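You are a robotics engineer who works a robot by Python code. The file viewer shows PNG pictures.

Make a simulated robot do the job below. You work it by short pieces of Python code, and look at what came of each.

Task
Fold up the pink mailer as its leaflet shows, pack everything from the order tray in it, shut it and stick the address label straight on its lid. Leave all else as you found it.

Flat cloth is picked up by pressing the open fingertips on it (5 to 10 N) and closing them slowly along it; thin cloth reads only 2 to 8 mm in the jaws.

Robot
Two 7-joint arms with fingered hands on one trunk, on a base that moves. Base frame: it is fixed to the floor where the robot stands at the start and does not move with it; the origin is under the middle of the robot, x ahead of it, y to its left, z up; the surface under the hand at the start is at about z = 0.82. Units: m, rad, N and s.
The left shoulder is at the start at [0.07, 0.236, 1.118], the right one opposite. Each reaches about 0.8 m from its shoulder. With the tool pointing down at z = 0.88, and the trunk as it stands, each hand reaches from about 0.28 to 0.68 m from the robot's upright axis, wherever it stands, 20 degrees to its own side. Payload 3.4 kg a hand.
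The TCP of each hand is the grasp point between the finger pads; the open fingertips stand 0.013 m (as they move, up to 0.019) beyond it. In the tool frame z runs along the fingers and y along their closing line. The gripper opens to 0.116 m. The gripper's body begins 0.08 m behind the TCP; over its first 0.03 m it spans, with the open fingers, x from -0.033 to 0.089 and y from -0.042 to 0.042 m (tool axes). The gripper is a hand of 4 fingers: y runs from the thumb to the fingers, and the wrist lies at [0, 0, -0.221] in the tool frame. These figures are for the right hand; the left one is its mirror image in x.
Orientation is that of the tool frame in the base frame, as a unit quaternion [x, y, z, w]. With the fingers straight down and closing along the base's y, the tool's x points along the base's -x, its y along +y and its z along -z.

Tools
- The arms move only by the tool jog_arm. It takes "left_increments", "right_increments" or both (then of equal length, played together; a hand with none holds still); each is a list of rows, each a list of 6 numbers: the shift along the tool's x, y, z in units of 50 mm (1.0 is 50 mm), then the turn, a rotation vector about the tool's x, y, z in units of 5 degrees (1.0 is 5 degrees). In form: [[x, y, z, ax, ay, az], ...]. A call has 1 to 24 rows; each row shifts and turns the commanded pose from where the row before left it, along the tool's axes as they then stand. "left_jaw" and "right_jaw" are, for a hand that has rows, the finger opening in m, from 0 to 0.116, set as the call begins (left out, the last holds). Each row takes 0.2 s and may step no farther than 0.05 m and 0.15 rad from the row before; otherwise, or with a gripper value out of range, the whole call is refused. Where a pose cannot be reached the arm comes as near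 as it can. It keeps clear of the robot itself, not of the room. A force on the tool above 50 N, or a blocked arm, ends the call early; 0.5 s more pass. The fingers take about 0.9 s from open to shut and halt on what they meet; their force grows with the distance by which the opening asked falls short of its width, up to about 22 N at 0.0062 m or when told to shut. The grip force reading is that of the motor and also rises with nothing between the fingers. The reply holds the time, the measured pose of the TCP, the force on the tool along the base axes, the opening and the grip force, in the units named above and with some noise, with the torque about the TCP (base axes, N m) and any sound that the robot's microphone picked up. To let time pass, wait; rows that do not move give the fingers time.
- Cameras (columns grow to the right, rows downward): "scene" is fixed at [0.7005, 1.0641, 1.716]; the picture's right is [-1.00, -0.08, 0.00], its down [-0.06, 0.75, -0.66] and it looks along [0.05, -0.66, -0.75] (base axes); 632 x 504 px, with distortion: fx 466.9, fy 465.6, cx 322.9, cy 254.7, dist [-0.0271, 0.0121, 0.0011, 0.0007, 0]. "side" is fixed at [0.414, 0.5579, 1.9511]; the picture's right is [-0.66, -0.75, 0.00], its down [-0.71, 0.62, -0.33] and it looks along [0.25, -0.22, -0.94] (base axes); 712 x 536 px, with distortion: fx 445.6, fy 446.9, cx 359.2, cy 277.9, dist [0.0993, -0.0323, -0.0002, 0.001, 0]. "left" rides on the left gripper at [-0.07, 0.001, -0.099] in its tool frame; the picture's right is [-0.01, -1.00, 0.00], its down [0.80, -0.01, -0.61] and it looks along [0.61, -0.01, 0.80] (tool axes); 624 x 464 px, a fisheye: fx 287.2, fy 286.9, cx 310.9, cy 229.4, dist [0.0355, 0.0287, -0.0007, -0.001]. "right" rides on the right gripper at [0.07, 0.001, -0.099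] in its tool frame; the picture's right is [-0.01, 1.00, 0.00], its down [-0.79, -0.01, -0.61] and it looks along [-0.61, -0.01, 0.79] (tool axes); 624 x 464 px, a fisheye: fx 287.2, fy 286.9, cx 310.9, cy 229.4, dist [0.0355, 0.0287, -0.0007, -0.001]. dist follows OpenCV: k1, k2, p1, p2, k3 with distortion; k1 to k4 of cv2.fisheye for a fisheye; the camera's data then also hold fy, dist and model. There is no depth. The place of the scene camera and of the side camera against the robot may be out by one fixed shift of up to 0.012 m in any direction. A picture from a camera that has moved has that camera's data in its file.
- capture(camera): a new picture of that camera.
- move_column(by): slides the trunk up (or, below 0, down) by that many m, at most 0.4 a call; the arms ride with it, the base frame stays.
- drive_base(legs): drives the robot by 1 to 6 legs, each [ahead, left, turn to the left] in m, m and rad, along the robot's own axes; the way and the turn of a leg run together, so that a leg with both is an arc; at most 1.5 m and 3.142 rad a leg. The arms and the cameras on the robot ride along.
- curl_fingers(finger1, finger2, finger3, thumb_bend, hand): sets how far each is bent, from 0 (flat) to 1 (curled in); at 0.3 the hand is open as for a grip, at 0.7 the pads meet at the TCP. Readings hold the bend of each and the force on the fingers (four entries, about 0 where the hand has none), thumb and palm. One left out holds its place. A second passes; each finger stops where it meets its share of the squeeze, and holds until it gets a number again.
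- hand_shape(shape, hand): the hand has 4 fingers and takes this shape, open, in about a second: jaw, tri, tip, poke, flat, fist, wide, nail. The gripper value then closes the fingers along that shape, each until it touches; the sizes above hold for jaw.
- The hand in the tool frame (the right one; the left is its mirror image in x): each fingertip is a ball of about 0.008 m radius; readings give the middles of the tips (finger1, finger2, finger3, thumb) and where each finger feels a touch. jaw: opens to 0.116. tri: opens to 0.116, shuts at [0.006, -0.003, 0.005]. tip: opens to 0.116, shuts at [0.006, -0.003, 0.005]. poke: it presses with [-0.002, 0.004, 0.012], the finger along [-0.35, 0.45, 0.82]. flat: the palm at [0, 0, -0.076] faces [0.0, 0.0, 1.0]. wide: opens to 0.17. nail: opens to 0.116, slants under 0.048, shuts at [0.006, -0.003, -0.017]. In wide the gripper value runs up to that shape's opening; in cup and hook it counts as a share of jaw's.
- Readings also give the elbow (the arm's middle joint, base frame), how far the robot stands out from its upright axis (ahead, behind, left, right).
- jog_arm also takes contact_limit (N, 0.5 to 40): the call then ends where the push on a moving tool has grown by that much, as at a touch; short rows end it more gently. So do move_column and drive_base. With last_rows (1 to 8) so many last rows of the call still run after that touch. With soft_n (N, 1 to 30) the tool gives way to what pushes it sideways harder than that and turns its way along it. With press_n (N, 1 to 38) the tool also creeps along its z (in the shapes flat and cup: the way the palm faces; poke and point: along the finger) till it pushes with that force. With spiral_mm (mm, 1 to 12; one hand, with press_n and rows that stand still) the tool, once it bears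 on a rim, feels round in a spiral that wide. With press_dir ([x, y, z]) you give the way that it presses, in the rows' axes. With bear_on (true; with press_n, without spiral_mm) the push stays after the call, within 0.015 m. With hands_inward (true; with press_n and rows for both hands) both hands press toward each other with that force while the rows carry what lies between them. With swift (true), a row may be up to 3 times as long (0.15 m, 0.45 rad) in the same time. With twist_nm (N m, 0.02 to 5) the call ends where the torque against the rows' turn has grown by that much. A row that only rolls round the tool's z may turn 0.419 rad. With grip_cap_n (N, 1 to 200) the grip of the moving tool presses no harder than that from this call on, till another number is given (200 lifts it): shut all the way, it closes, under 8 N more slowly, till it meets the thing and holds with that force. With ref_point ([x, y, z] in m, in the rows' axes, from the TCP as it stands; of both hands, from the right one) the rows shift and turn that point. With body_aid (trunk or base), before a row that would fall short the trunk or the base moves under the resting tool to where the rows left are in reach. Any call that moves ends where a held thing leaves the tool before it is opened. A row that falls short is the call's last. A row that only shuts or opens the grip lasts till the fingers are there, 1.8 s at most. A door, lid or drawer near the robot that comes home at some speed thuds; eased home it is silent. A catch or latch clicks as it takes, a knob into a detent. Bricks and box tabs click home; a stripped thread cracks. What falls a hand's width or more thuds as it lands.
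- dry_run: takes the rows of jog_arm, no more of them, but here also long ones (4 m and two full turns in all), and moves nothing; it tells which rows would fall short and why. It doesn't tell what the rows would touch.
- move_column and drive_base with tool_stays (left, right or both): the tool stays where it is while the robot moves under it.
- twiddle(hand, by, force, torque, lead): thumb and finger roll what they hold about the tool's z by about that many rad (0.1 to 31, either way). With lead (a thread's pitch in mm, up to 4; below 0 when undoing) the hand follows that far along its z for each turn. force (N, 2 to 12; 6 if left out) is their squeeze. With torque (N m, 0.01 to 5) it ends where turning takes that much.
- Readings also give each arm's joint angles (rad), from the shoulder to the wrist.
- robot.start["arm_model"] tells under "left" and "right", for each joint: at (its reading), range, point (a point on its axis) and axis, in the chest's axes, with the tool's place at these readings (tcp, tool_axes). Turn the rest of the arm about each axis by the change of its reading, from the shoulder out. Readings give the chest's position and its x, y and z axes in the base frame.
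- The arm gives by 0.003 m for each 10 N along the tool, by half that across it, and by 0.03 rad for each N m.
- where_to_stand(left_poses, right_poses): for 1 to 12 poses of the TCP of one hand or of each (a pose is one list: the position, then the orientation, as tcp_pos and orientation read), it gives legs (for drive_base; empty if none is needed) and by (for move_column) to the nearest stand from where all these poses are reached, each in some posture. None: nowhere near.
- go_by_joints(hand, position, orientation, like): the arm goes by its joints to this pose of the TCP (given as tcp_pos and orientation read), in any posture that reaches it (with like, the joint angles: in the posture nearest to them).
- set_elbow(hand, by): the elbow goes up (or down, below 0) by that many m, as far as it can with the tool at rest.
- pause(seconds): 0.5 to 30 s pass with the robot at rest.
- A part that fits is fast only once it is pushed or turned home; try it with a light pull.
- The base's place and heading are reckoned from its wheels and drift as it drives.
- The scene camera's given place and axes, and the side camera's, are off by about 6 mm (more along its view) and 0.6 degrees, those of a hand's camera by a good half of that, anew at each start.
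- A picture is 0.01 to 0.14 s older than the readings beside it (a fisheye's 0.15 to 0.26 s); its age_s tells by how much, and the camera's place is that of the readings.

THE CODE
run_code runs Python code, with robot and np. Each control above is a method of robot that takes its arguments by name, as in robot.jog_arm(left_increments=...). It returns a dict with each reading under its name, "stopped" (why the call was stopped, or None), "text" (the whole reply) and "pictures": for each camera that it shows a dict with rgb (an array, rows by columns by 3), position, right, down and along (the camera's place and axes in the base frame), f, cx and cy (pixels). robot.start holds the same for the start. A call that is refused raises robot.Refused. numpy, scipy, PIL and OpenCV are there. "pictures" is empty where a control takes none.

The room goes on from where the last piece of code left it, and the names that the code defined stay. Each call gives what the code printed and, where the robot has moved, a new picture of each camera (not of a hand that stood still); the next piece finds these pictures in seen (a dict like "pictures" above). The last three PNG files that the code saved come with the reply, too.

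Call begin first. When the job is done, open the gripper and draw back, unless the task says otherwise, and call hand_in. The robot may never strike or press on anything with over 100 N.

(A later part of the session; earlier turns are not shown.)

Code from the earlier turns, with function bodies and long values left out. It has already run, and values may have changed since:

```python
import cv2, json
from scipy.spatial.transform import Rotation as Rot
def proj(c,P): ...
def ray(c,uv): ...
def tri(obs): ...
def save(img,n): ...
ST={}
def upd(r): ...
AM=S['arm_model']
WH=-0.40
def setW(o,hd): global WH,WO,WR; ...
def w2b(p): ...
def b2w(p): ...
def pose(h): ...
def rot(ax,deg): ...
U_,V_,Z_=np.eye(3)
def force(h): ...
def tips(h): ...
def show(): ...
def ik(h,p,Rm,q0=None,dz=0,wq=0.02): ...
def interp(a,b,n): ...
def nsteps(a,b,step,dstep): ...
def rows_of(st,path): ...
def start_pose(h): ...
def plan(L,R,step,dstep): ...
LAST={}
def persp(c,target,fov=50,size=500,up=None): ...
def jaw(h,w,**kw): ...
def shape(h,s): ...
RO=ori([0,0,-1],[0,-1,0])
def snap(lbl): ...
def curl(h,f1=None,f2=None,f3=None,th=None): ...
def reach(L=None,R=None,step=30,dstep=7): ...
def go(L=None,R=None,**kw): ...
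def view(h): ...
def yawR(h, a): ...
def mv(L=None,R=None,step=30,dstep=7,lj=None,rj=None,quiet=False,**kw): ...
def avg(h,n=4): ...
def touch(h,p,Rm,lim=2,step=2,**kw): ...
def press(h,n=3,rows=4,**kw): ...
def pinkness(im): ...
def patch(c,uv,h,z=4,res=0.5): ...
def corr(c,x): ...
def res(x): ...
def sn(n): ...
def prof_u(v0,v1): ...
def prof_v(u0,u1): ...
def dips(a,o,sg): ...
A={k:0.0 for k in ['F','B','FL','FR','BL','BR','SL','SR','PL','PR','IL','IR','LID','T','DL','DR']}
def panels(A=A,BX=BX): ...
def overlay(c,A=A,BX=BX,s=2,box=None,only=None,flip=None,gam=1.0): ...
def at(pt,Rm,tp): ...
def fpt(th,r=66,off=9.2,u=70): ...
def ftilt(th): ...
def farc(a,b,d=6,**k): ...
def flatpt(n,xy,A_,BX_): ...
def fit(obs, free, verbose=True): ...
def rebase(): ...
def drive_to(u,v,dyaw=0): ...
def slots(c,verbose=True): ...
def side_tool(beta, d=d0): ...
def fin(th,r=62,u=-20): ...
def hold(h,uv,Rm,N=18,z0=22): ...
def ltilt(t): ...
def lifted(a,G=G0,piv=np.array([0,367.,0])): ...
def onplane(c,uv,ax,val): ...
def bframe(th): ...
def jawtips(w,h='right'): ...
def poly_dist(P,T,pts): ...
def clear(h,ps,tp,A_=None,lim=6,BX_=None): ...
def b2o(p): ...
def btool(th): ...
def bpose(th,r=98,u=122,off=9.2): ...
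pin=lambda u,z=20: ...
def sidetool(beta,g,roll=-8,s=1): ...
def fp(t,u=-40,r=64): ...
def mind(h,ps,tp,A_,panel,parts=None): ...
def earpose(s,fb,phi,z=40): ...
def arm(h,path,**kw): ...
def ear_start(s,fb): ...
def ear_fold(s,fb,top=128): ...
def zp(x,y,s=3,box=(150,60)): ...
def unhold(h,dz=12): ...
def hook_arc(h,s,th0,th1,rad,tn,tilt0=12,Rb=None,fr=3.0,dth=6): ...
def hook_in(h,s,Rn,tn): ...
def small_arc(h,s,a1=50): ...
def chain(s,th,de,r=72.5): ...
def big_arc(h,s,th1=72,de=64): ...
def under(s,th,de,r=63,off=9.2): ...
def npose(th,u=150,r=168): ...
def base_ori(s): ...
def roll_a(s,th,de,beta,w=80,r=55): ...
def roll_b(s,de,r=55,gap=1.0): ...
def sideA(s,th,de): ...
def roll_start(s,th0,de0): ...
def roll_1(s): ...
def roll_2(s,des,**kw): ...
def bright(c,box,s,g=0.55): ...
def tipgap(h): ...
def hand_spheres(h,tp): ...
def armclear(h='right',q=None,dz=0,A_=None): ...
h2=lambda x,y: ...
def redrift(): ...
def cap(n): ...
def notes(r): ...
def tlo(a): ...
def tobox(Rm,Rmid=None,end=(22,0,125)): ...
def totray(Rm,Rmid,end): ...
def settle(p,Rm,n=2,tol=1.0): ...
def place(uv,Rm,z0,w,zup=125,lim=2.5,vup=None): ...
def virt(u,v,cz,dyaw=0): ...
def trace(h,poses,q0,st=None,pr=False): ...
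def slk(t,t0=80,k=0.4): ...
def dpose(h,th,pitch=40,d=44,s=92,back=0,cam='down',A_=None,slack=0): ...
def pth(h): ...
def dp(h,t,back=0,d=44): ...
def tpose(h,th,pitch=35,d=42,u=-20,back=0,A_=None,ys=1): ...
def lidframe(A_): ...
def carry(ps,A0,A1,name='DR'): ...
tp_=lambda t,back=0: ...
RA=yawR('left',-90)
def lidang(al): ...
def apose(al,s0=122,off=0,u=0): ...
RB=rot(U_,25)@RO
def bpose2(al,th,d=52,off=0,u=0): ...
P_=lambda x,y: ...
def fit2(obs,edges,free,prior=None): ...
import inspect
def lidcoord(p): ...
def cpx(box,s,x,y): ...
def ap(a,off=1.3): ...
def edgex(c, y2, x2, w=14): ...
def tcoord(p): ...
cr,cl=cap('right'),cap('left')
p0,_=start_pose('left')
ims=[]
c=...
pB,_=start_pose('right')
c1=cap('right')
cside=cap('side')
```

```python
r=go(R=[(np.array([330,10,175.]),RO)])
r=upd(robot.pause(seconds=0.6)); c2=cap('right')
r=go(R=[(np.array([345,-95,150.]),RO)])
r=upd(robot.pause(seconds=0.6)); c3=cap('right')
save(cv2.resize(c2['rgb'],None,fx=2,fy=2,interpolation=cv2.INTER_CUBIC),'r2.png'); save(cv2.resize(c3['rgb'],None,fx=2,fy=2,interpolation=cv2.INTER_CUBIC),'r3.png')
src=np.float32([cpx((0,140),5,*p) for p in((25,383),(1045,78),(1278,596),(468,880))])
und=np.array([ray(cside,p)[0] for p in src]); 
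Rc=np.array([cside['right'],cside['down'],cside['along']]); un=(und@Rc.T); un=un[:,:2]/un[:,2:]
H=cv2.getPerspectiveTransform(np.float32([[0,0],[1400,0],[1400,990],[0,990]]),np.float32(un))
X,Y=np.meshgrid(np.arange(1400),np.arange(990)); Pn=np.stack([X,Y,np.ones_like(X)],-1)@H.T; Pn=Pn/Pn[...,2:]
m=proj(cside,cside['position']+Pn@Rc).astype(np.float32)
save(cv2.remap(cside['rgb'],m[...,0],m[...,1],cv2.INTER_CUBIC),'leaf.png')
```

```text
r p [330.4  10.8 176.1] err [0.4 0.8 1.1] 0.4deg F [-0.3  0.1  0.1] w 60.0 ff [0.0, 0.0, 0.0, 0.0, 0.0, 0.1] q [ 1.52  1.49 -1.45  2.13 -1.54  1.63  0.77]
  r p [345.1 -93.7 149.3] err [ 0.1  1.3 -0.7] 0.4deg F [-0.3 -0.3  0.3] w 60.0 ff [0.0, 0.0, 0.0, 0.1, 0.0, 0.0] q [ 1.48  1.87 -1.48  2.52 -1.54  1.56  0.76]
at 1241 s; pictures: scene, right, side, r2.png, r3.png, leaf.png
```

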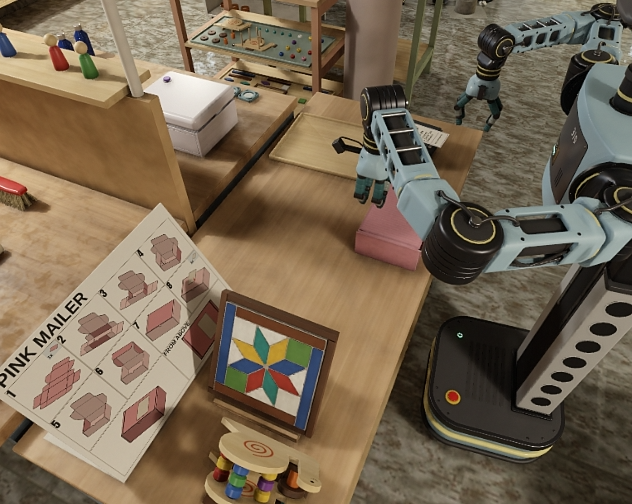

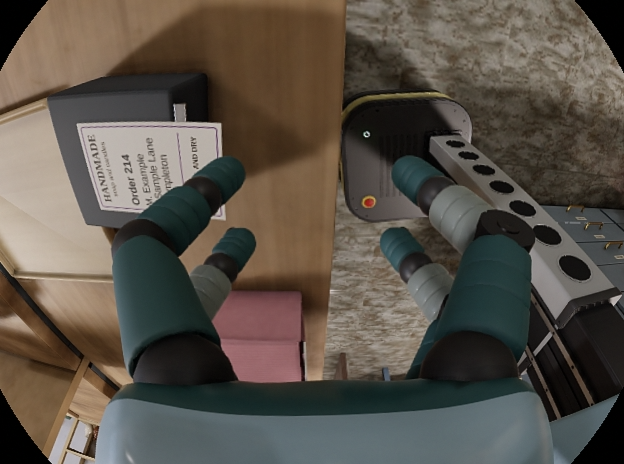

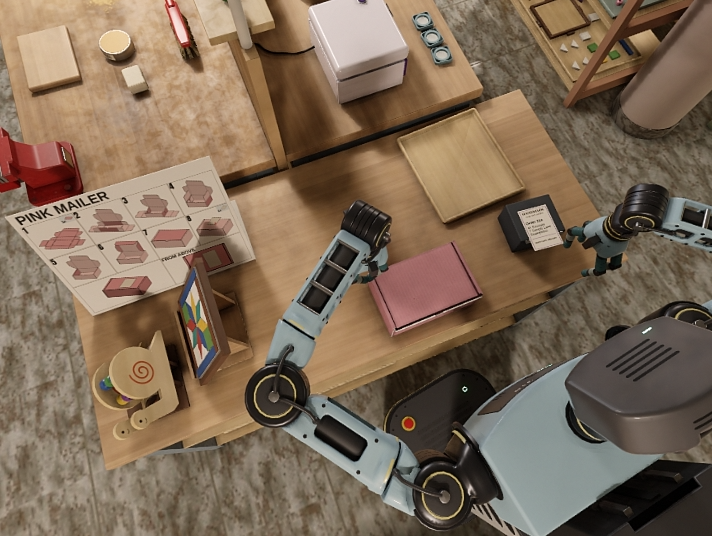

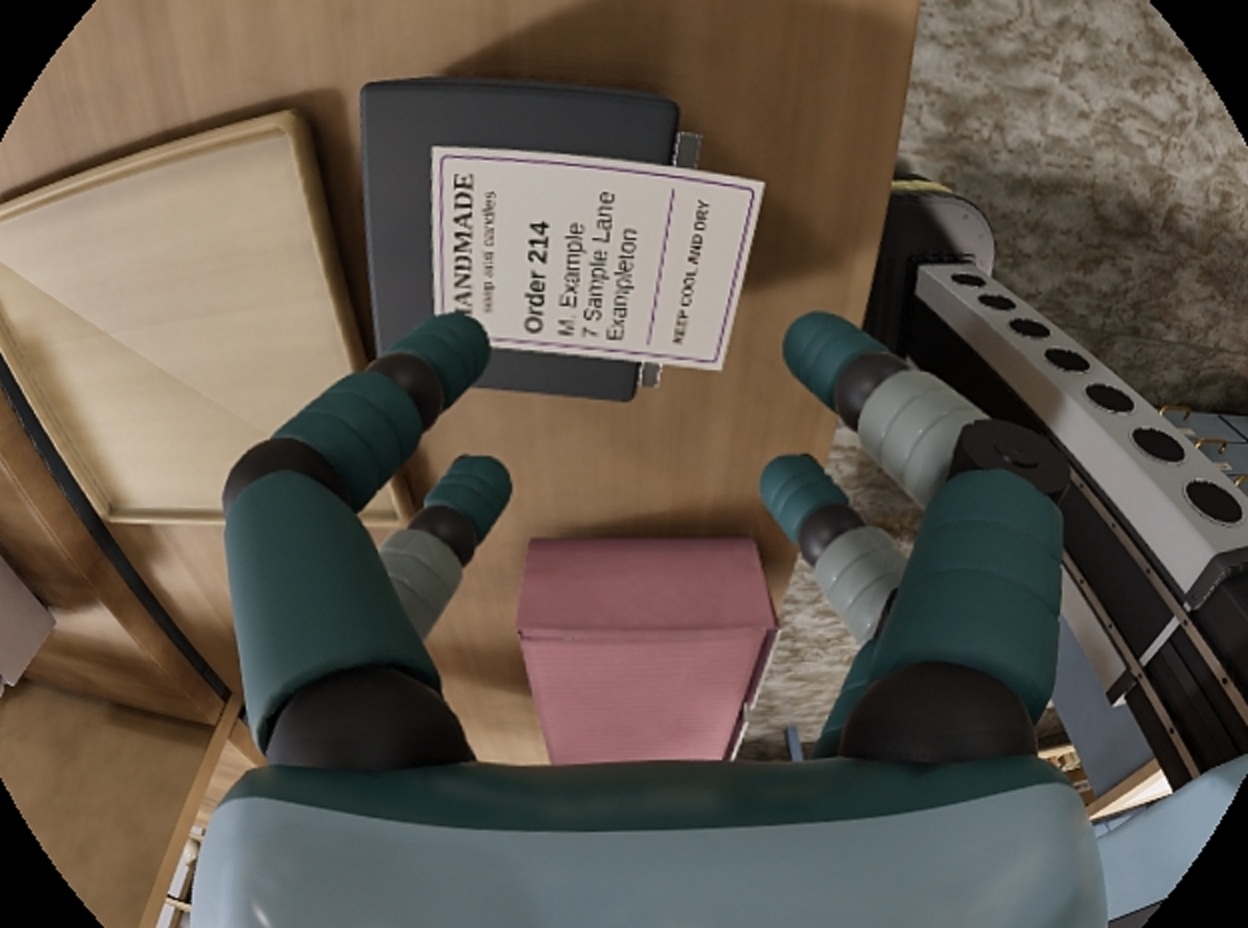

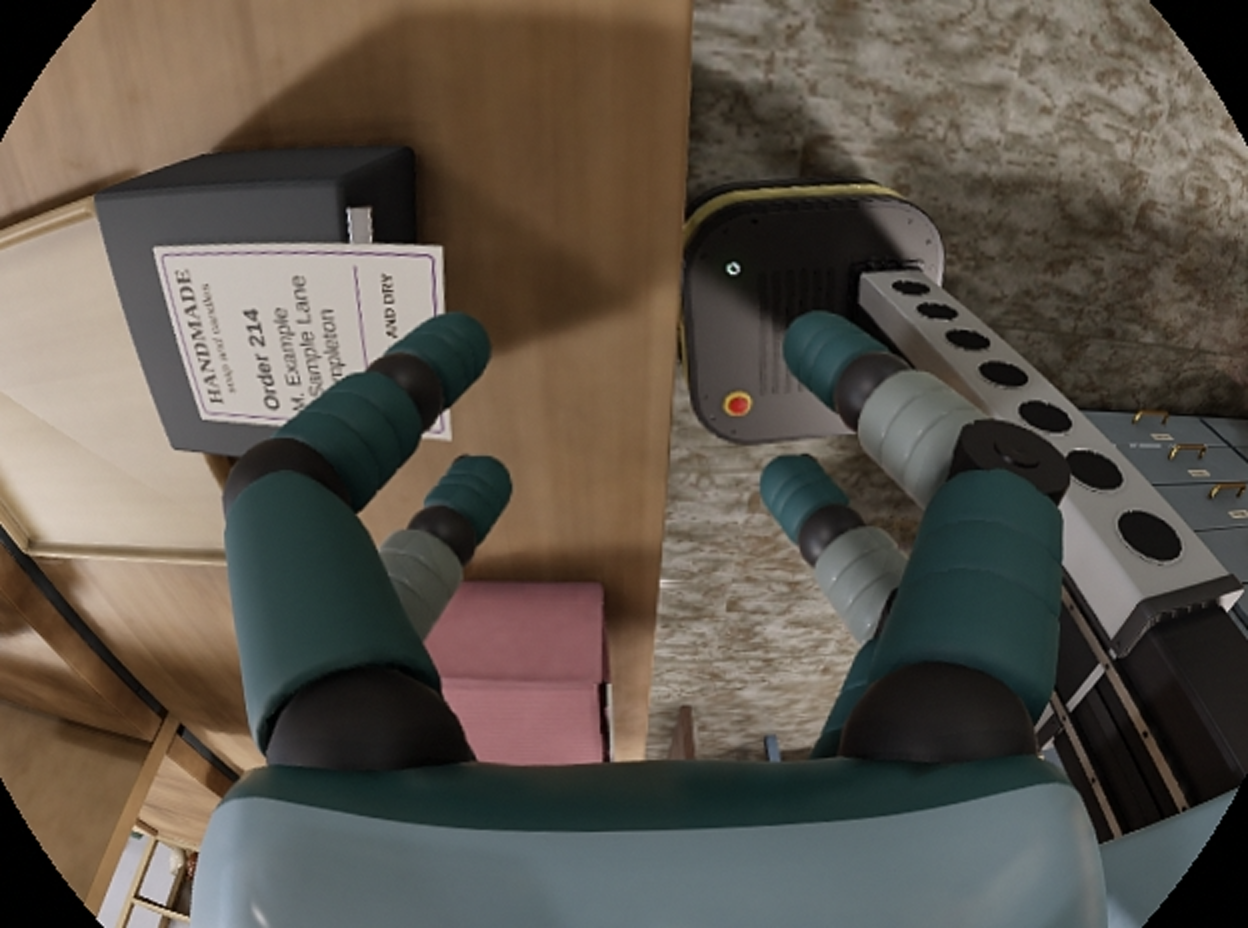

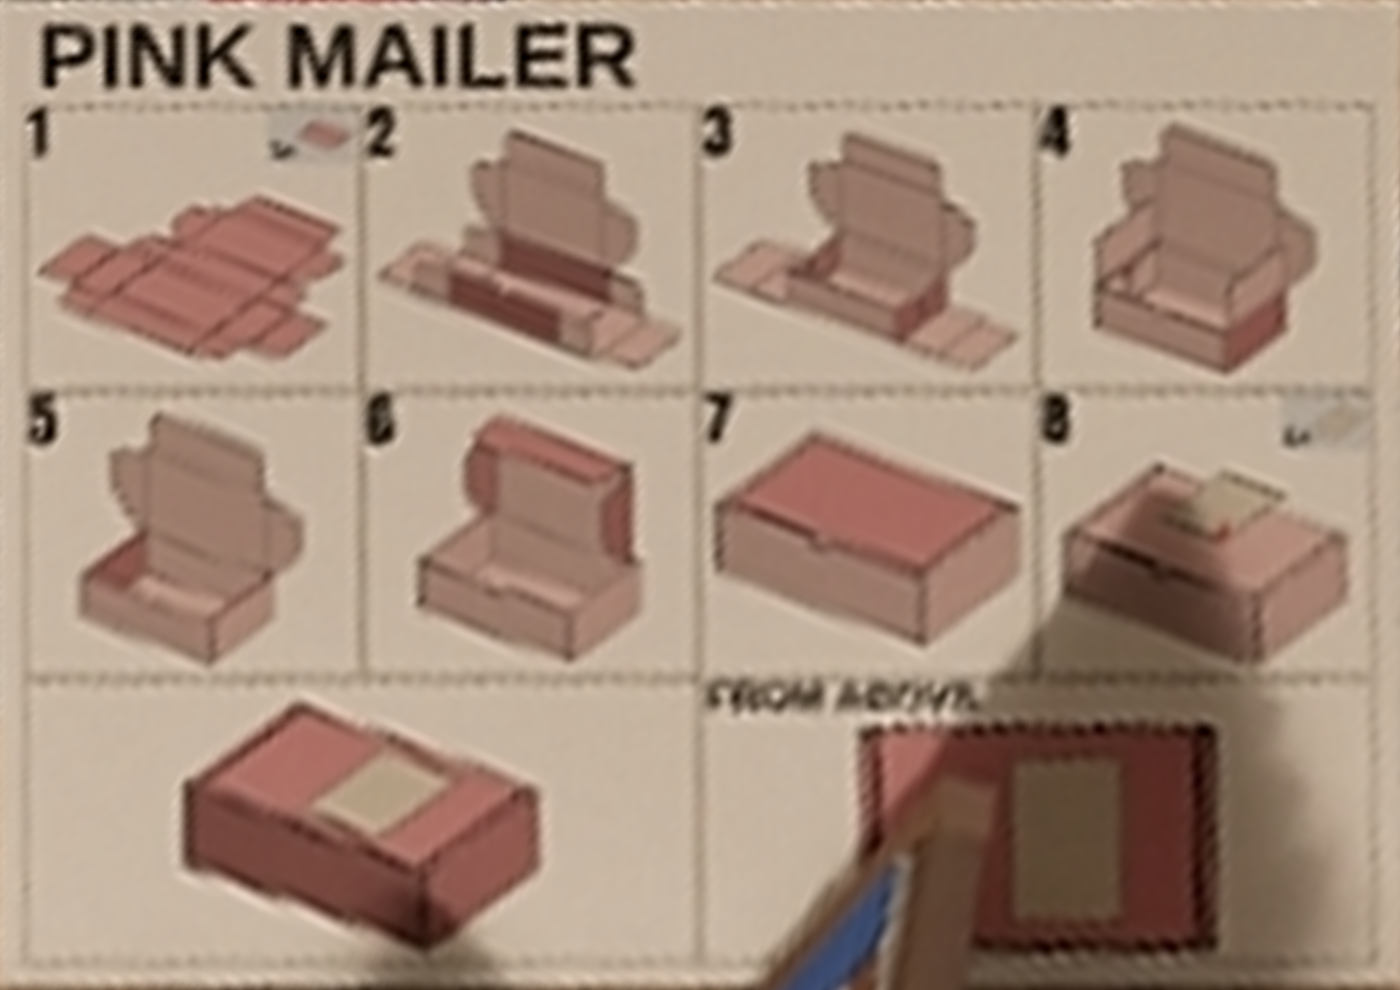

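```python
F={'far_r':[(c2,(432,146)),(c3,(153,246))],'near_r':[(c2,(765,182)),(c3,(443,246))],
   'near_l':[(c1,(703,160)),(c2,(722,370)),(c3,(452,440))],'far_l':[(c1,(394,139)),(c3,(200,424))],
   'bar_r_front':[(c2,(702,135)),(c3,(371,208))],'bar_r_back':[(c2,(680,133)),(c3,(347,208))],'bar_l_front':[(c1,(634,183)),(c2,(658,387))],
   'body_fr':[(c2,(678,103)),(c3,(336,182))],'body_br':[(c2,(361,87)),(c3,(96,196))],'body_bl':[(c1,(334,191)),(c3,(172,449))],'body_fl':[(c1,(607,202)),(c2,(633,401))]}
LP={}
for k,o in F.items():
    r_=tri(*[(c,h2(*p)) for c,p in o]) if 'obs' not in inspect.signature(tri).parameters or inspect.signature(tri).parameters['obs'].kind==2 else tri([(c,h2(*p)) for c,p in o])
    P=r_[0] if isinstance(r_,tuple) else r_
    LP[k]=b2w(P); print(k,LP[k].round(1),[np.round(proj(c,P)-h2(*p),1) for c,p in o])
```

```text
far_r [376.9  79.6  69. ] [array([-0.,  0.]), array([-0.1, -0.1])]
near_r [363.1 -36.4  70.7] [array([-0. , -0.1]), array([0. , 0.1])]
near_l [288.1 -27.1  72.4] [array([0.3, 0.9]), array([ 0.4, -0.7]), array([-0.7, -0.1])]
far_l [301.7  85.5  75.4] [array([0.7, 0.6]), array([-0.7, -0.4])]
bar_r_front [378.  -13.6  69.5] [array([0. , 0.3]), array([-0.1, -0.4])]
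bar_r_back [378.9  -5.9  70.9] [array([-0. , -0.2]), array([0. , 0.1])]
bar_l_front [279.8  -1.4  73.3] [array([-0.4,  0.1]), array([ 0.4, -0. ])]
body_fr [388.6  -4.8  73.1] [array([0.1, 0.6]), array([-0.2, -0.7])]
body_br [400.4 105.   64.7] [array([0.1, 0.5]), array([-0.3, -0.5])]
body_bl [284.  117.4  68.3] [array([0.6, 0.4]), array([-0.6, -0.3])]
body_fl [272.4   8.6  72.3] [array([-0.4,  0.1]), array([ 0.3, -0.1])]
at 1241 s; pictures: none, as the robot has not moved
```

```python
print('chest W',b2w(np.array(ST['chest position'])).round(0), 'heading',np.degrees(np.arctan2(0.1946,0.9809)-WH))
YD=-7.1; RDsp=rot(Z_,YD); NL=np.array([325.6,-31.8,71.8])
def Rlab(beta,yaw=0): return rot(Z_,yaw)@rot(U_,90-beta)@RO
def gpose(beta,back=0,dz=0,depth=12): 
    Rm=Rlab(beta,YD); return at(NL+RDsp@np.array([0,depth-back,dz]),Rm,[0,0,5])
def lpose(beta,v=-46,z=95,u=18): return at(np.array([u,v,z]),Rlab(beta),[0,0,5])
poses=[gpose(60,40,80),gpose(40,40,40),gpose(20,40),gpose(20),gpose(20,40,50),lpose(30,z=170,u=180),lpose(30,z=140),lpose(35),lpose(35,-110,110)]
ch=b2w(np.array(ST['chest position']))
for du,dv,cz in((0,0,1.191),(0,-100,1.191),(60,-150,1.191),(0,-150,1.12)):
    print(du,dv,cz); o=trace('right',poses,ST['right_joint angles'],virt(ch[0]+du,ch[1]+dv,cz,7),pr=True)
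```

```text
chest W [  35. -412.  369.] heading 29.51002380126919
0 0 1.191
    [ 1.51  1.82 -1.5   2.49 -1.65  1.4   0.91] e 15.9 19.9 elb [ 537. -322.  373.] wr [339. -89. 373.]
    [ 1.64  2.55 -2.46  2.49 -1.07  0.07 -1.04] e 25.3 26.9 elb [ 455. -508.  331.] wr [ 403. -243.  190.]
    [ 1.12  1.52 -2.55  2.49 -1.04 -1.53 -0.93] e 2.7 3.0 elb [ 530. -266.  334.] wr [ 299. -274.  136.]
    [ 1.22  1.57 -2.45  2.49 -0.86 -1.37 -1.  ] e 0.2 0.2 elb [ 532. -274.  342.] wr [ 301. -231.  148.]
    [ 1.08  1.57 -2.53  2.49 -1.27 -1.59 -0.91] e 11.5 14.1 elb [ 533. -279.  340.] wr [ 307. -282.  136.]
    [ 0.1   0.52 -1.21  2.49 -1.11 -1.99 -2.1 ] e 19.4 24.1 elb [ 368. -268.  120.] wr [  84. -239.  228.]
    [ 0.15  0.19 -1.25  2.34 -0.85 -1.83 -2.14] e 0.0 0.0 elb [ 281. -263.  100.] wr [  18. -242.  253.]
    [ 0.1   0.23 -1.21  2.27 -0.77 -1.76 -2.07] e 0.0 0.0 elb [ 292. -275.   99.] wr [  18. -232.  225.]
    [ 0.03  0.2  -1.4   2.35 -0.96 -1.89 -2.07] e 0.0 0.0 elb [ 287. -299.   96.] wr [  18. -296.  240.]
0 -100 1.191
    [ 1.44  1.65 -1.53  2.45 -2.11  1.26  1.14] e 0.0 0.1 elb [ 534. -376.  369.] wr [ 308. -172.  348.]
    [ 1.29  1.7  -1.75  2.49 -2.71  0.98  1.42] e 13.2 6.6 elb [ 536. -392.  366.] wr [ 316. -205.  269.]
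    [ 1.98  2.11 -2.55  2.43 -2.84  0.56  0.99] e 14.0 23.1 elb [ 516. -493.  297.] wr [ 366. -240.  215.]
    [ 2.02  1.78 -2.55  2.34 -2.84  0.72  1.29] e 10.7 23.4 elb [ 534. -410.  330.] wr [ 348. -191.  227.]
    [ 2.05  2.31 -2.55  2.49 -2.84  0.49  0.81] e 10.6 17.8 elb [ 490. -532.  268.] wr [ 368. -255.  227.]
    [ 1.65  0.88 -2.02  2.49 -2.8   1.73  1.91] e 11.1 8.8 elb [ 431. -200.  372.] wr [ 141. -228.  283.]
    [ 1.48  0.34 -1.91  2.17 -2.79  1.8   2.01] e 0.0 0.0 elb [ 295. -145.  337.] wr [  18. -242.  253.]
    [ 1.42  0.34 -1.94  2.1  -2.79  1.71  2.02] e 0.0 0.0 elb [ 296. -148.  319.] wr [  18. -232.  225.]
    [ 1.38  0.27 -1.93  2.25 -2.78  1.93  2.11] e 0.0 0.0 elb [ 276. -149.  309.] wr [  18. -296.  240.]
60 -150 1.191
    [ 1.43  1.3  -1.5   2.27 -2.14  1.37  1.27] e 0.0 0.1 elb [ 564. -337.  357.] wr [ 308. -172.  348.]
    [ 1.29  1.34 -1.74  2.41 -2.84  1.27  1.62] e 0.2 0.4 elb [ 569. -350.  340.] wr [ 301. -231.  259.]
    [ 1.79  0.69 -2.55  2.24 -2.84  1.61  2.37] e 7.0 16.5 elb [ 455. -227.  395.] wr [ 239. -243.  180.]
    [ 1.83  0.72 -2.55  2.13 -2.84  1.45  2.3 ] e 6.0 15.6 elb [ 462. -232.  401.] wr [ 251. -203.  183.]
    [ 1.96  0.83 -2.55  2.38 -2.84  1.57  2.24] e 6.2 13.9 elb [ 489. -254.  422.] wr [ 251. -247.  231.]
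    [ 1.99  0.62 -2.3   2.34 -2.68  1.42  2.14] e 0.0 0.0 elb [ 436. -229.  448.] wr [ 180. -242.  283.]
    [ 1.75  0.06 -2.08  1.84 -2.51  1.53  2.16] e 0.0 0.1 elb [ 279. -197.  404.] wr [  18. -242.  253.]
    [ 1.67  0.05 -2.11  1.77 -2.5   1.45  2.15] e 0.0 0.0 elb [ 277. -196.  382.] wr [  18. -232.  225.]
    [ 1.68  0.01 -2.07  1.95 -2.46  1.63  2.25] e 0.0 0.0 elb [ 266. -198.  387.] wr [  18. -296.  240.]
0 -150 1.12
    [ 1.57  1.49 -1.4   2.25 -1.9   1.43  1.02] e 0.0 0.0 elb [ 524. -383.  303.] wr [ 308. -172.  348.]
    [ 1.41  1.64 -1.59  2.49 -2.55  1.14  1.34] e 0.0 0.1 elb [ 534. -424.  296.] wr [ 301. -232.  258.]
    [ 2.19  1.88 -2.55  2.46 -2.84  0.89  1.22] e 6.8 15.5 elb [ 531. -474.  240.] wr [ 329. -248.  202.]
    [ 1.95  1.53 -2.32  2.33 -2.84  0.99  1.52] e 5.1 14.5 elb [ 528. -398.  292.] wr [ 309. -205.  203.]
    [ 2.3   1.99 -2.55  2.49 -2.84  0.86  1.1 ] e 12.1 10.9 elb [ 523. -492.  215.] wr [ 335. -252.  221.]
    [ 2.12  1.05 -2.18  2.49 -2.58  1.35  1.77] e 0.3 0.2 elb [ 468. -298.  366.] wr [ 180. -242.  284.]
    [ 1.87  0.35 -1.97  2.12 -2.47  1.57  2.03] e 0.0 0.1 elb [ 298. -203.  367.] wr [  18. -242.  253.]
    [ 1.8   0.34 -2.01  2.06 -2.47  1.51  2.03] e 0.0 0.0 elb [ 296. -198.  347.] wr [  18. -232.  225.]
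    [ 1.81  0.3  -1.95  2.24 -2.41  1.69  2.15] e 0.0 0.0 elb [ 284. -198.  354.] wr [  18. -296.  240.]
at 1241 s; pictures: none, as the robot has not moved
```

```python
print(np.degrees(WH),WR); print(LAST['r']['text'])
```

```text
-18.288859207070505 [[-0.3138  0.9495  0.    ]
 [-0.9495 -0.3138  0.    ]
 [ 0.      0.      1.    ]]
clock: 1240.2
left_tcp_pos: [0.6485, 0.3244, 1.0422]
left_orientation: [0.161, 0.987, 0.002, 0.0]
left_ft_force: [-0.3, 0.4, -1.1]
left_moment: [-0.01, 0.01, -0.01]
left_grip_width: 0.0
left_grip_force: 22.4
left_shape: jaw
left_bend: [0.71, 0.71, 0.72, 0.7]
left_finger forces: [0.0, 0.0, 0.0, 0.1, 0.1, 0.1]
left_fingertips: [[-0.019, 0.0063, 0.0042], [0.0193, 0.0047, 0.0036], [0.019, -0.0044, 0.0036], [-0.0182, -0.0034, 0.0045]]
left_joint angles: [1.693, 0.646, -1.496, 1.716, -1.454, 1.703, -0.616]
left_elbow: [0.5332, 0.6095, 1.2235]
right_tcp_pos: [0.3664, -0.1015, 0.9713]
right_orientation: [-0.588, 0.809, 0.002, -0.002]
right_ft_force: [-0.2, 0.4, 0.3]
right_moment: [0.03, 0.02, 0.01]
right_grip_width: 0.06
right_grip_force: 0.0
right_shape: jaw
right_bend: [0.49, 0.49, 0.49, 0.49]
right_finger forces: [0.0, 0.0, 0.0, 0.1, 0.0, 0.0]
right_fingertips: [[0.0194, 0.0382, 0.0051], [-0.0193, 0.0381, 0.0054], [-0.0186, -0.0379, 0.0054], [0.0181, -0.038, 0.005]]
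right_joint angles: [1.484, 1.873, -1.475, 2.515, -1.545, 1.56, 0.763]
right_elbow: [0.0777, -0.2038, 1.1993]
right joints allow a turn about the tool's z of: [2.094, -3.665]
trunk travel left (down, up): [-0.703, 0.237]
robot x, y, heading: [0.1547, 0.2954, -0.195]
stands out: [0.569, 0.263, 0.441, 0.572]
chest position: [0.1623, 0.2924, 1.1911]
chest axes: [[0.9809, -0.1946, -0.0023], [0.1946, 0.9809, 0.0008], [0.0021, -0.0013, 1.0]]
stops so far: 1
at 1241 s; pictures: none, as the robot has not moved
```

```python
import time
rng=np.random.default_rng(0)
def Rlab(beta,yaw=0,flip=False): return rot(Z_,yaw)@rot(U_,90-beta)@RO@(rot(Z_,180) if flip else np.eye(3))
def gpose(beta,back=0,dz=0,depth=12,flip=False): return at(NL+RDsp@np.array([0,depth-back,dz]),Rlab(beta,YD,flip),[0,0,5])
def lpose(beta,v=-46,z=95,u=18,flip=False): return at(np.array([u,v,z]),Rlab(beta,0,flip),[0,0,5])
def rpath(fl): return [gpose(20,50,flip=fl),gpose(15,flip=fl),gpose(20,40,60,flip=fl),lpose(20,z=160,u=220,flip=fl),lpose(20,z=160,u=120,flip=fl),lpose(20,z=150,flip=fl),lpose(30,flip=fl),lpose(42,flip=fl),lpose(40,-110,110,flip=fl)]
t0=time.time(); RES=[]
rg=np.array(AM['right']['range'])
seeds=[[0.1,0.3,-0.5,1.8,0,0,0],[0.3,0.6,-1.0,2.0,-0.8,-1.0,-1.5],[1.4,1.2,-1.7,2.2,-2.6,1.2,1.6],[0.3,0.5,-0.8,2.0,1.0,1.0,1.0],[0.5,0.5,-0.5,2.0,-1.5,-0.7,1.5],[0.5,0.5,-0.5,2.0,2,0.7,-1.5]]
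for (u,v,cz) in ((35,-500,1.19),(35,-560,1.19),(100,-520,1.25),(35,-520,1.3),(100,-580,1.19),(100,-520,1.12)):
    st=virt(u,v,cz,0)
    for fl in (False,True):
        best=None
        for sd in seeds:
            P=rpath(fl); o=trace('right',[P[0]]*2+P,sd,st)
            e=max(max(x[0],x[1]) for x in o[2:]); m=min(x[2] for x in o[2:])
            sc=(e<0.5)*(1+m)-e/100
            if best is None or sc>best[0]: best=(sc,e,m,o)
        o=best[3]
        print(u,v,cz,fl,'e %.1f m %.2f'%best[1:3],'q0',o[3][6].round(2),'elb',o[3][4].round(),'q1',o[-3][6].round(2),'elb',o[-3][4].round())
        RES.append((u,v,cz,fl,best))
    ol=trace('left',[(np.array([18,45,92.]),rot(V_,-t)@rot(U_,t2)@RA) for t,t2 in((0,0),(20,0),(20,20))],ST['left_joint angles'],st); print('   left',[(round(x[0],1),round(x[1],1),round(x[2],2)) for x in ol])
print(time.time()-t0)
```

```text
35 -500 1.19 False e 7.5 m 0.02 q0 [ 0.24  1.25 -1.09  2.22 -0.7  -1.09 -1.26] elb [ 524. -394.  265.] q1 [ 0.53  0.24 -1.3   2.02 -0.44 -1.64 -1.89] elb [ 311. -289.  137.]
35 -500 1.19 True e 7.6 m 0.02 q0 [ 0.89  1.28 -1.79  2.22 -0.66 -1.21  2.03] elb [ 526. -355.  298.] q1 [ 0.91  0.29 -1.6   2.02 -0.15 -1.74  1.57] elb [ 322. -220.  201.]
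   left [(np.float64(0.1), np.float64(0.1), np.float64(0.53)), (np.float64(0.0), np.float64(0.0), np.float64(0.75)), (np.float64(0.0), np.float64(0.1), np.float64(0.88))]
35 -560 1.19 False e 0.0 m 0.15 q0 [ 0.46  1.15 -1.17  2.04 -0.58 -1.   -1.32] elb [ 510. -422.  251.] q1 [ 0.72  0.25 -1.31  1.86 -0.26 -1.54 -1.82] elb [ 313. -309.  168.]
35 -560 1.19 True e 0.0 m 0.15 q0 [ 0.92  1.17 -1.68  2.04 -0.54 -1.09  1.99] elb [ 513. -390.  286.] q1 [ 1.    0.29 -1.57  1.86 -0.04 -1.58  1.57] elb [ 322. -265.  224.]
   left [(np.float64(0.9), np.float64(1.1), np.float64(0.2)), (np.float64(0.1), np.float64(0.1), np.float64(0.51)), (np.float64(0.1), np.float64(0.1), np.float64(0.79))]
100 -520 1.25 False e 0.0 m 0.21 q0 [ 0.38  0.93 -1.29  1.96 -0.78 -1.17 -1.29] elb [ 539. -377.  258.] q1 [ 0.54  0.03 -1.37  1.61 -0.49 -1.49 -1.76] elb [ 316. -307.  196.]
100 -520 1.25 True e 0.0 m 0.21 q0 [ 0.48  0.94 -1.4   1.96 -0.76 -1.2   1.9 ] elb [ 541. -364.  267.] q1 [ 0.6   0.04 -1.42  1.61 -0.43 -1.51  1.44] elb [ 318. -294.  205.]
   left [(np.float64(0.1), np.float64(0.1), np.float64(0.64)), (np.float64(0.0), np.float64(0.0), np.float64(0.81)), (np.float64(0.0), np.float64(0.1), np.float64(0.91))]
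35 -520 1.3 False e 0.0 m 0.31 q0 [ 0.26  0.98 -1.2   1.77 -0.94 -0.99 -1.06] elb [ 484. -399.  312.] q1 [ 0.41  0.23 -1.32  1.69 -0.57 -1.34 -1.72] elb [ 307. -336.  232.]
35 -520 1.3 True e 0.0 m 0.31 q0 [ 0.48  1.01 -1.48  1.77 -0.88 -1.08  2.16] elb [ 488. -372.  329.] q1 [ 0.57  0.26 -1.47  1.69 -0.46 -1.41  1.55] elb [ 313. -304.  251.]
   left [(np.float64(0.2), np.float64(0.3), np.float64(0.33)), (np.float64(0.0), np.float64(0.0), np.float64(0.59)), (np.float64(0.1), np.float64(0.1), np.float64(0.79))]
100 -580 1.19 False e 0.0 m 0.23 q0 [ 0.65  0.94 -1.33  1.98 -0.52 -1.14 -1.4 ] elb [ 541. -397.  226.] q1 [ 0.84  0.03 -1.38  1.58 -0.2  -1.51 -1.75] elb [ 315. -306.  189.]
100 -580 1.19 True e 0.0 m 0.23 q0 [ 0.76  0.95 -1.46  1.98 -0.5  -1.17  1.8 ] elb [ 543. -385.  239.] q1 [ 0.91  0.04 -1.45  1.58 -0.13 -1.52  1.46] elb [ 318. -294.  203.]
   left [(np.float64(0.7), np.float64(0.9), np.float64(0.33)), (np.float64(0.1), np.float64(0.1), np.float64(0.57)), (np.float64(0.1), np.float64(0.1), np.float64(0.91))]
100 -520 1.12 False e 13.2 m 0.02 q0 [ 1.99  0.58 -2.55  2.32 -2.84  1.58  2.36] elb [ 473. -227.  373.] q1 [ 1.83 -0.12 -2.02  1.86 -2.4   1.54  2.17] elb [ 280. -191.  356.]
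100 -520 1.12 True e 13.2 m 0.02 q0 [ 0.86  1.14 -1.52  2.35 -0.41 -1.35  1.73] elb [ 574. -346.  209.] q1 [ 1.01  0.03 -1.46  1.85 -0.03 -1.82  1.46] elb [ 317. -219.  156.]
   left [(np.float64(0.1), np.float64(0.1), np.float64(0.42)), (np.float64(0.0), np.float64(0.0), np.float64(0.6)), (np.float64(0.0), np.float64(0.1), np.float64(0.85))]
29.048478603363037
at 1241 s; pictures: none, as the robot has not moved
```

```python
r=upd(robot.move_column(by=0.11)); print(r['stopped'])
drive_to(70,-525,7.1)
show()
for sd in ([0.26,0.98,-1.2,1.77,-0.94,-0.99,-1.06],):
    P=[gpose(20,110,130)]*3+rpath(False); o=trace('right',P,sd,pr=True)
```

```text
None
[] None [  71. -516. -822.] 7.116182202019452
t 1244.9 stopped None chestz 1.2993
  l p [-115.6  -64.7  329.8] z [-0.  0. -1.] y [-1.  0.  0.] F [-0.1 -0.8 -0.8] w 0.0 jaw ff [0.1, 0.1, 0.1, 0.0, 0.0, 0.0] q [ 1.7   0.65 -1.5   1.72 -1.45  1.7  -0.61]
  r p [ 378.6 -198.8  260.9] z [-0. -0. -1.] y [-0. -1.  0.] F [0.4 0.6 0.1] w 60.0 jaw ff [0.0, 0.0, 0.1, 0.1, 0.0, 0.0] q [ 1.48  1.88 -1.47  2.52 -1.54  1.56  0.77]
    [ 0.06  1.35 -1.31  2.49 -0.99 -1.54 -1.18] e 6.1 6.6 elb [ 552. -373.  390.] wr [ 283. -345.  249.]
    [ 0.07  1.35 -1.32  2.49 -0.99 -1.55 -1.18] e 6.1 6.6 elb [ 552. -373.  390.] wr [ 283. -345.  249.]
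    [ 0.08  1.35 -1.33  2.49 -0.99 -1.55 -1.18] e 6.1 6.6 elb [ 552. -372.  390.] wr [ 283. -345.  249.]
    [ 0.16  1.12 -1.31  2.02 -0.87 -1.26 -1.06] e 0.0 0.0 elb [ 523. -359.  335.] wr [ 294. -281.  149.]
    [ 0.23  1.04 -1.28  1.86 -0.91 -1.19 -1.02] e 0.0 0.0 elb [ 511. -346.  322.] wr [ 300. -237.  130.]
    [ 0.22  1.25 -1.27  2.23 -0.74 -1.29 -1.15] e 0.0 0.0 elb [ 541. -355.  370.] wr [ 296. -271.  209.]
    [ 0.33  1.02 -1.28  2.27 -0.67 -1.33 -1.44] e 0.0 0.0 elb [ 504. -330.  322.] wr [ 220. -259.  237.]
    [ 0.4   0.63 -1.33  2.1  -0.69 -1.48 -1.61] e 0.0 0.0 elb [ 421. -304.  261.] wr [ 120. -259.  237.]
    [ 0.45  0.25 -1.37  1.79 -0.73 -1.53 -1.65] e 0.0 0.0 elb [ 321. -291.  235.] wr [  18. -259.  227.]
    [ 0.42  0.24 -1.33  1.7  -0.58 -1.45 -1.65] e 0.0 0.0 elb [ 317. -297.  231.] wr [  18. -242.  208.]
    [ 0.44  0.22 -1.22  1.75 -0.32 -1.5  -1.8 ] e 0.0 0.0 elb [ 313. -289.  235.] wr [  18. -214.  246.]
    [ 0.36  0.24 -1.32  1.91 -0.46 -1.65 -1.75] e 0.0 0.0 elb [ 320. -312.  225.] wr [  18. -284.  256.]
at 1245 s; pictures: scene, right, left, side
```

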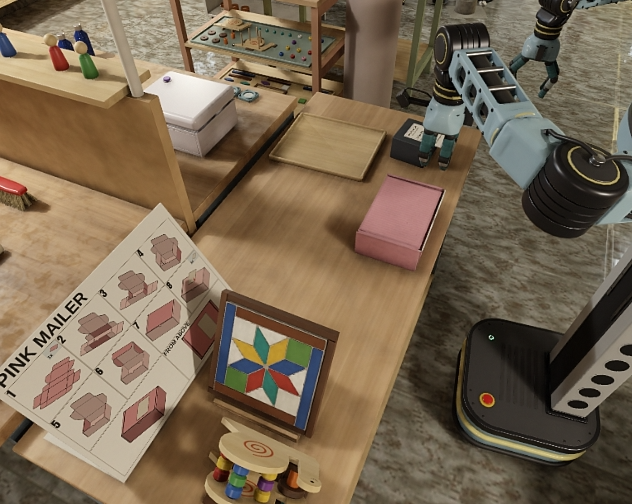

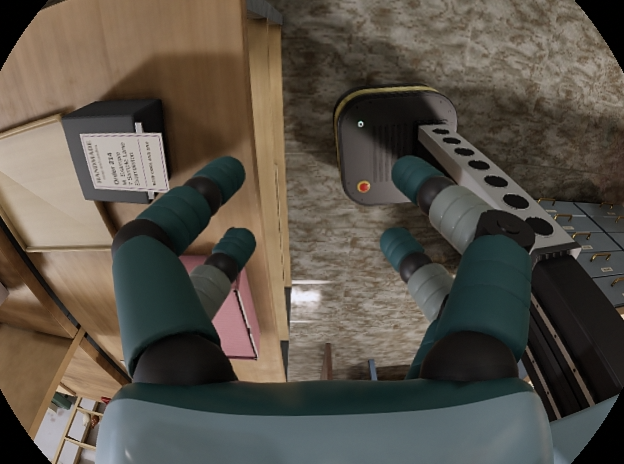

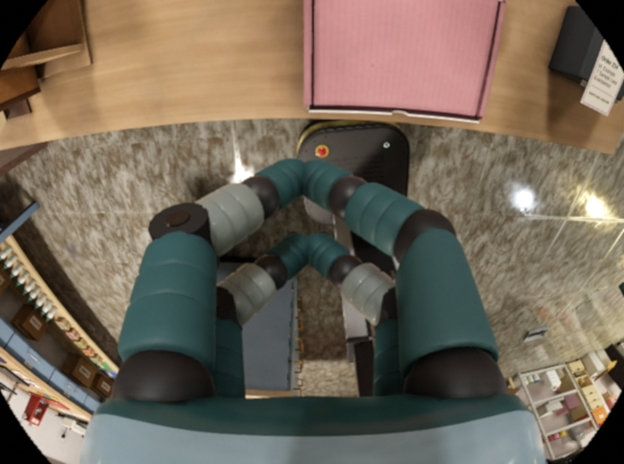

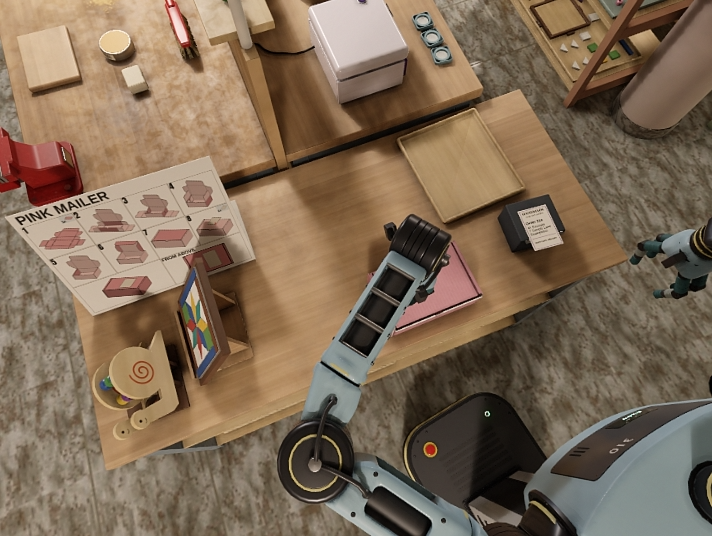

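```python
def gbj(h,ps,like=None):
    p,Rm=ps; kw={} if like is None else {'like':[float(x) for x in like]}
    r=upd(robot.go_by_joints(hand=h,position=[float(x) for x in w2b(p)],orientation=[float(x) for x in Rot.from_matrix(WR@Rm).as_quat()],**kw)); LAST['r']=r
    print(notes(r),r['stopped']); show(); return r
ps=(np.array([330,0,220.]),Rlab(20,YD))
o=trace('right',[ps]*3,[0.26,0.98,-1.2,1.77,-0.94,-0.99,-1.06],pr=True)
r=gbj('right',ps,o[-1][6])
```

```text
[ 0.38  1.37 -1.07  2.34 -0.39 -1.19 -1.35] e 0.0 0.1 elb [ 551. -344.  409.] wr [ 304. -207.  295.]
    [ 0.38  1.37 -1.07  2.34 -0.39 -1.19 -1.35] e 0.0 0.0 elb [ 551. -344.  409.] wr [ 304. -207.  296.]
    [ 0.38  1.37 -1.07  2.34 -0.39 -1.19 -1.35] e 0.0 0.0 elb [ 551. -344.  409.] wr [ 304. -207.  296.]
[] None
t 1248.0 stopped None chestz 1.2967
  l p [-115.8  -64.5  329.7] z [-0. -0. -1.] y [-1.  0.  0.] F [-0.3  0.  -0.1] w 0.0 jaw ff [0.0, 0.1, 0.0, 0.0, 0.1, 0.1] q [ 1.73  0.65 -1.53  1.72 -1.43  1.69 -0.62]
  r p [329.1   1.9 218.7] z [ 0.12  0.93 -0.34] y [-0.04 -0.34 -0.94] F [0. 0. 0.] w 59.9 jaw ff [0.0, 0.0, 0.1, 0.0, 0.1, 0.1] q [ 0.43  1.4  -1.13  2.35 -0.38 -1.19 -1.33]
at 1248 s; pictures: scene, right, side
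```

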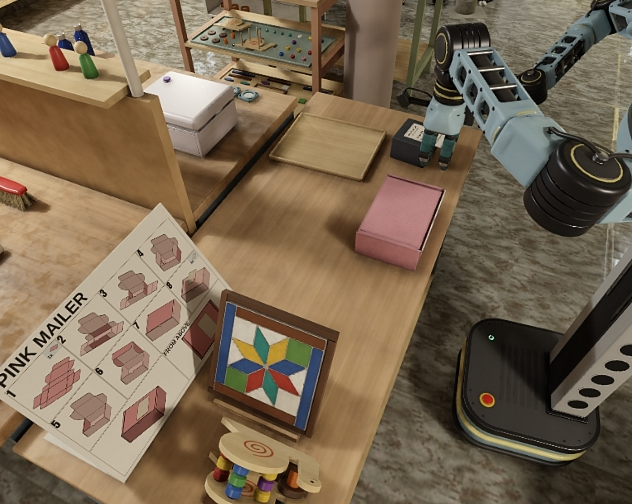

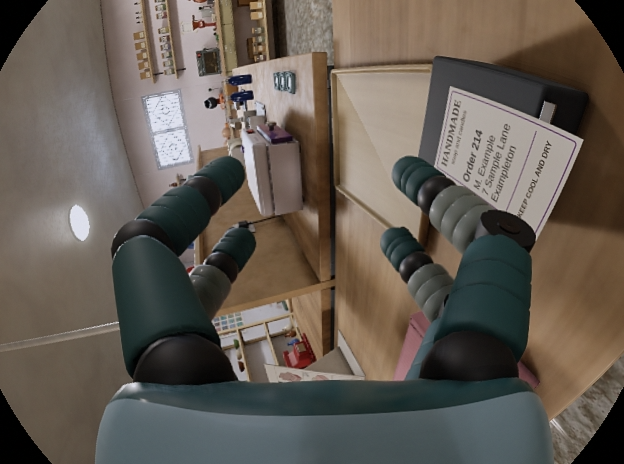

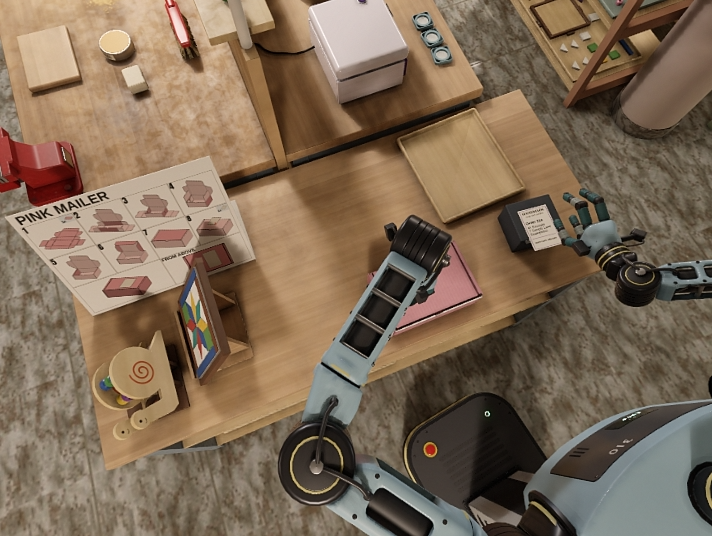

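```python
c4=cap('right')
for b in (5,10,15,20):
    for w in (0,24): 
        p,Rm=gpose(b); sp=hand_spheres('right',jawtips(w)); print(b,w,round(min((p+Rm@s[1])[2]-s[2] for s in sp),1),end=' | ')
r=go(R=[gpose(20,45,95),gpose(15,60,40)],L=[(np.array([-10,20,260.]),RA)],rj=24)
r=upd(robot.pause(seconds=0.6)); c5=cap('right'); cl=cap('left')
def drawpts(c,pts,s=2):
    im=cv2.resize(c['rgb'],None,fx=s,fy=s,interpolation=cv2.INTER_CUBIC)
    for p in pts:
        q=(proj(c,w2b(p))+0.5)*s-0.5; cv2.circle(im,tuple(int(round(x)) for x in q),3,(0,255,0),1,cv2.LINE_AA)
    return im
save(drawpts(c4,LP.values()),'r4.png'); save(drawpts(c5,LP.values()),'r5.png'); save(overlay(cl,only=['LID','F','PL','PR','base']),'l.png')
```

```text
5 0 27.4 | 5 24 19.4 | 10 0 31.3 | 10 24 23.6 | 15 0 35.5 | 15 24 28.1 | 20 0 39.8 | 20 24 32.9 |   l p [-12.2  20.7 260.9] err [-2.2  0.7  0.9] 0.3deg F [ 0.8  0.5 -0.3] w 0.0 ff [0.0, 0.0, 0.0, 0.1, 0.0, 0.0] q [ 1.6   0.15 -1.6   1.12 -1.54  1.56 -0.73]
  r p [321.4 -85.  115.8] err [ 2.4 -0.8  2.7] 0.4deg F [ 0.8  1.  -0.1] w 25.4 ff [0.0, 0.1, 0.0, 0.1, 0.1, 0.0] q [ 0.09  1.19 -1.27  2.15 -0.95 -1.35 -1.07]
at 1252 s; pictures: scene, right, left, side, r4.png, r5.png, l.png
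```

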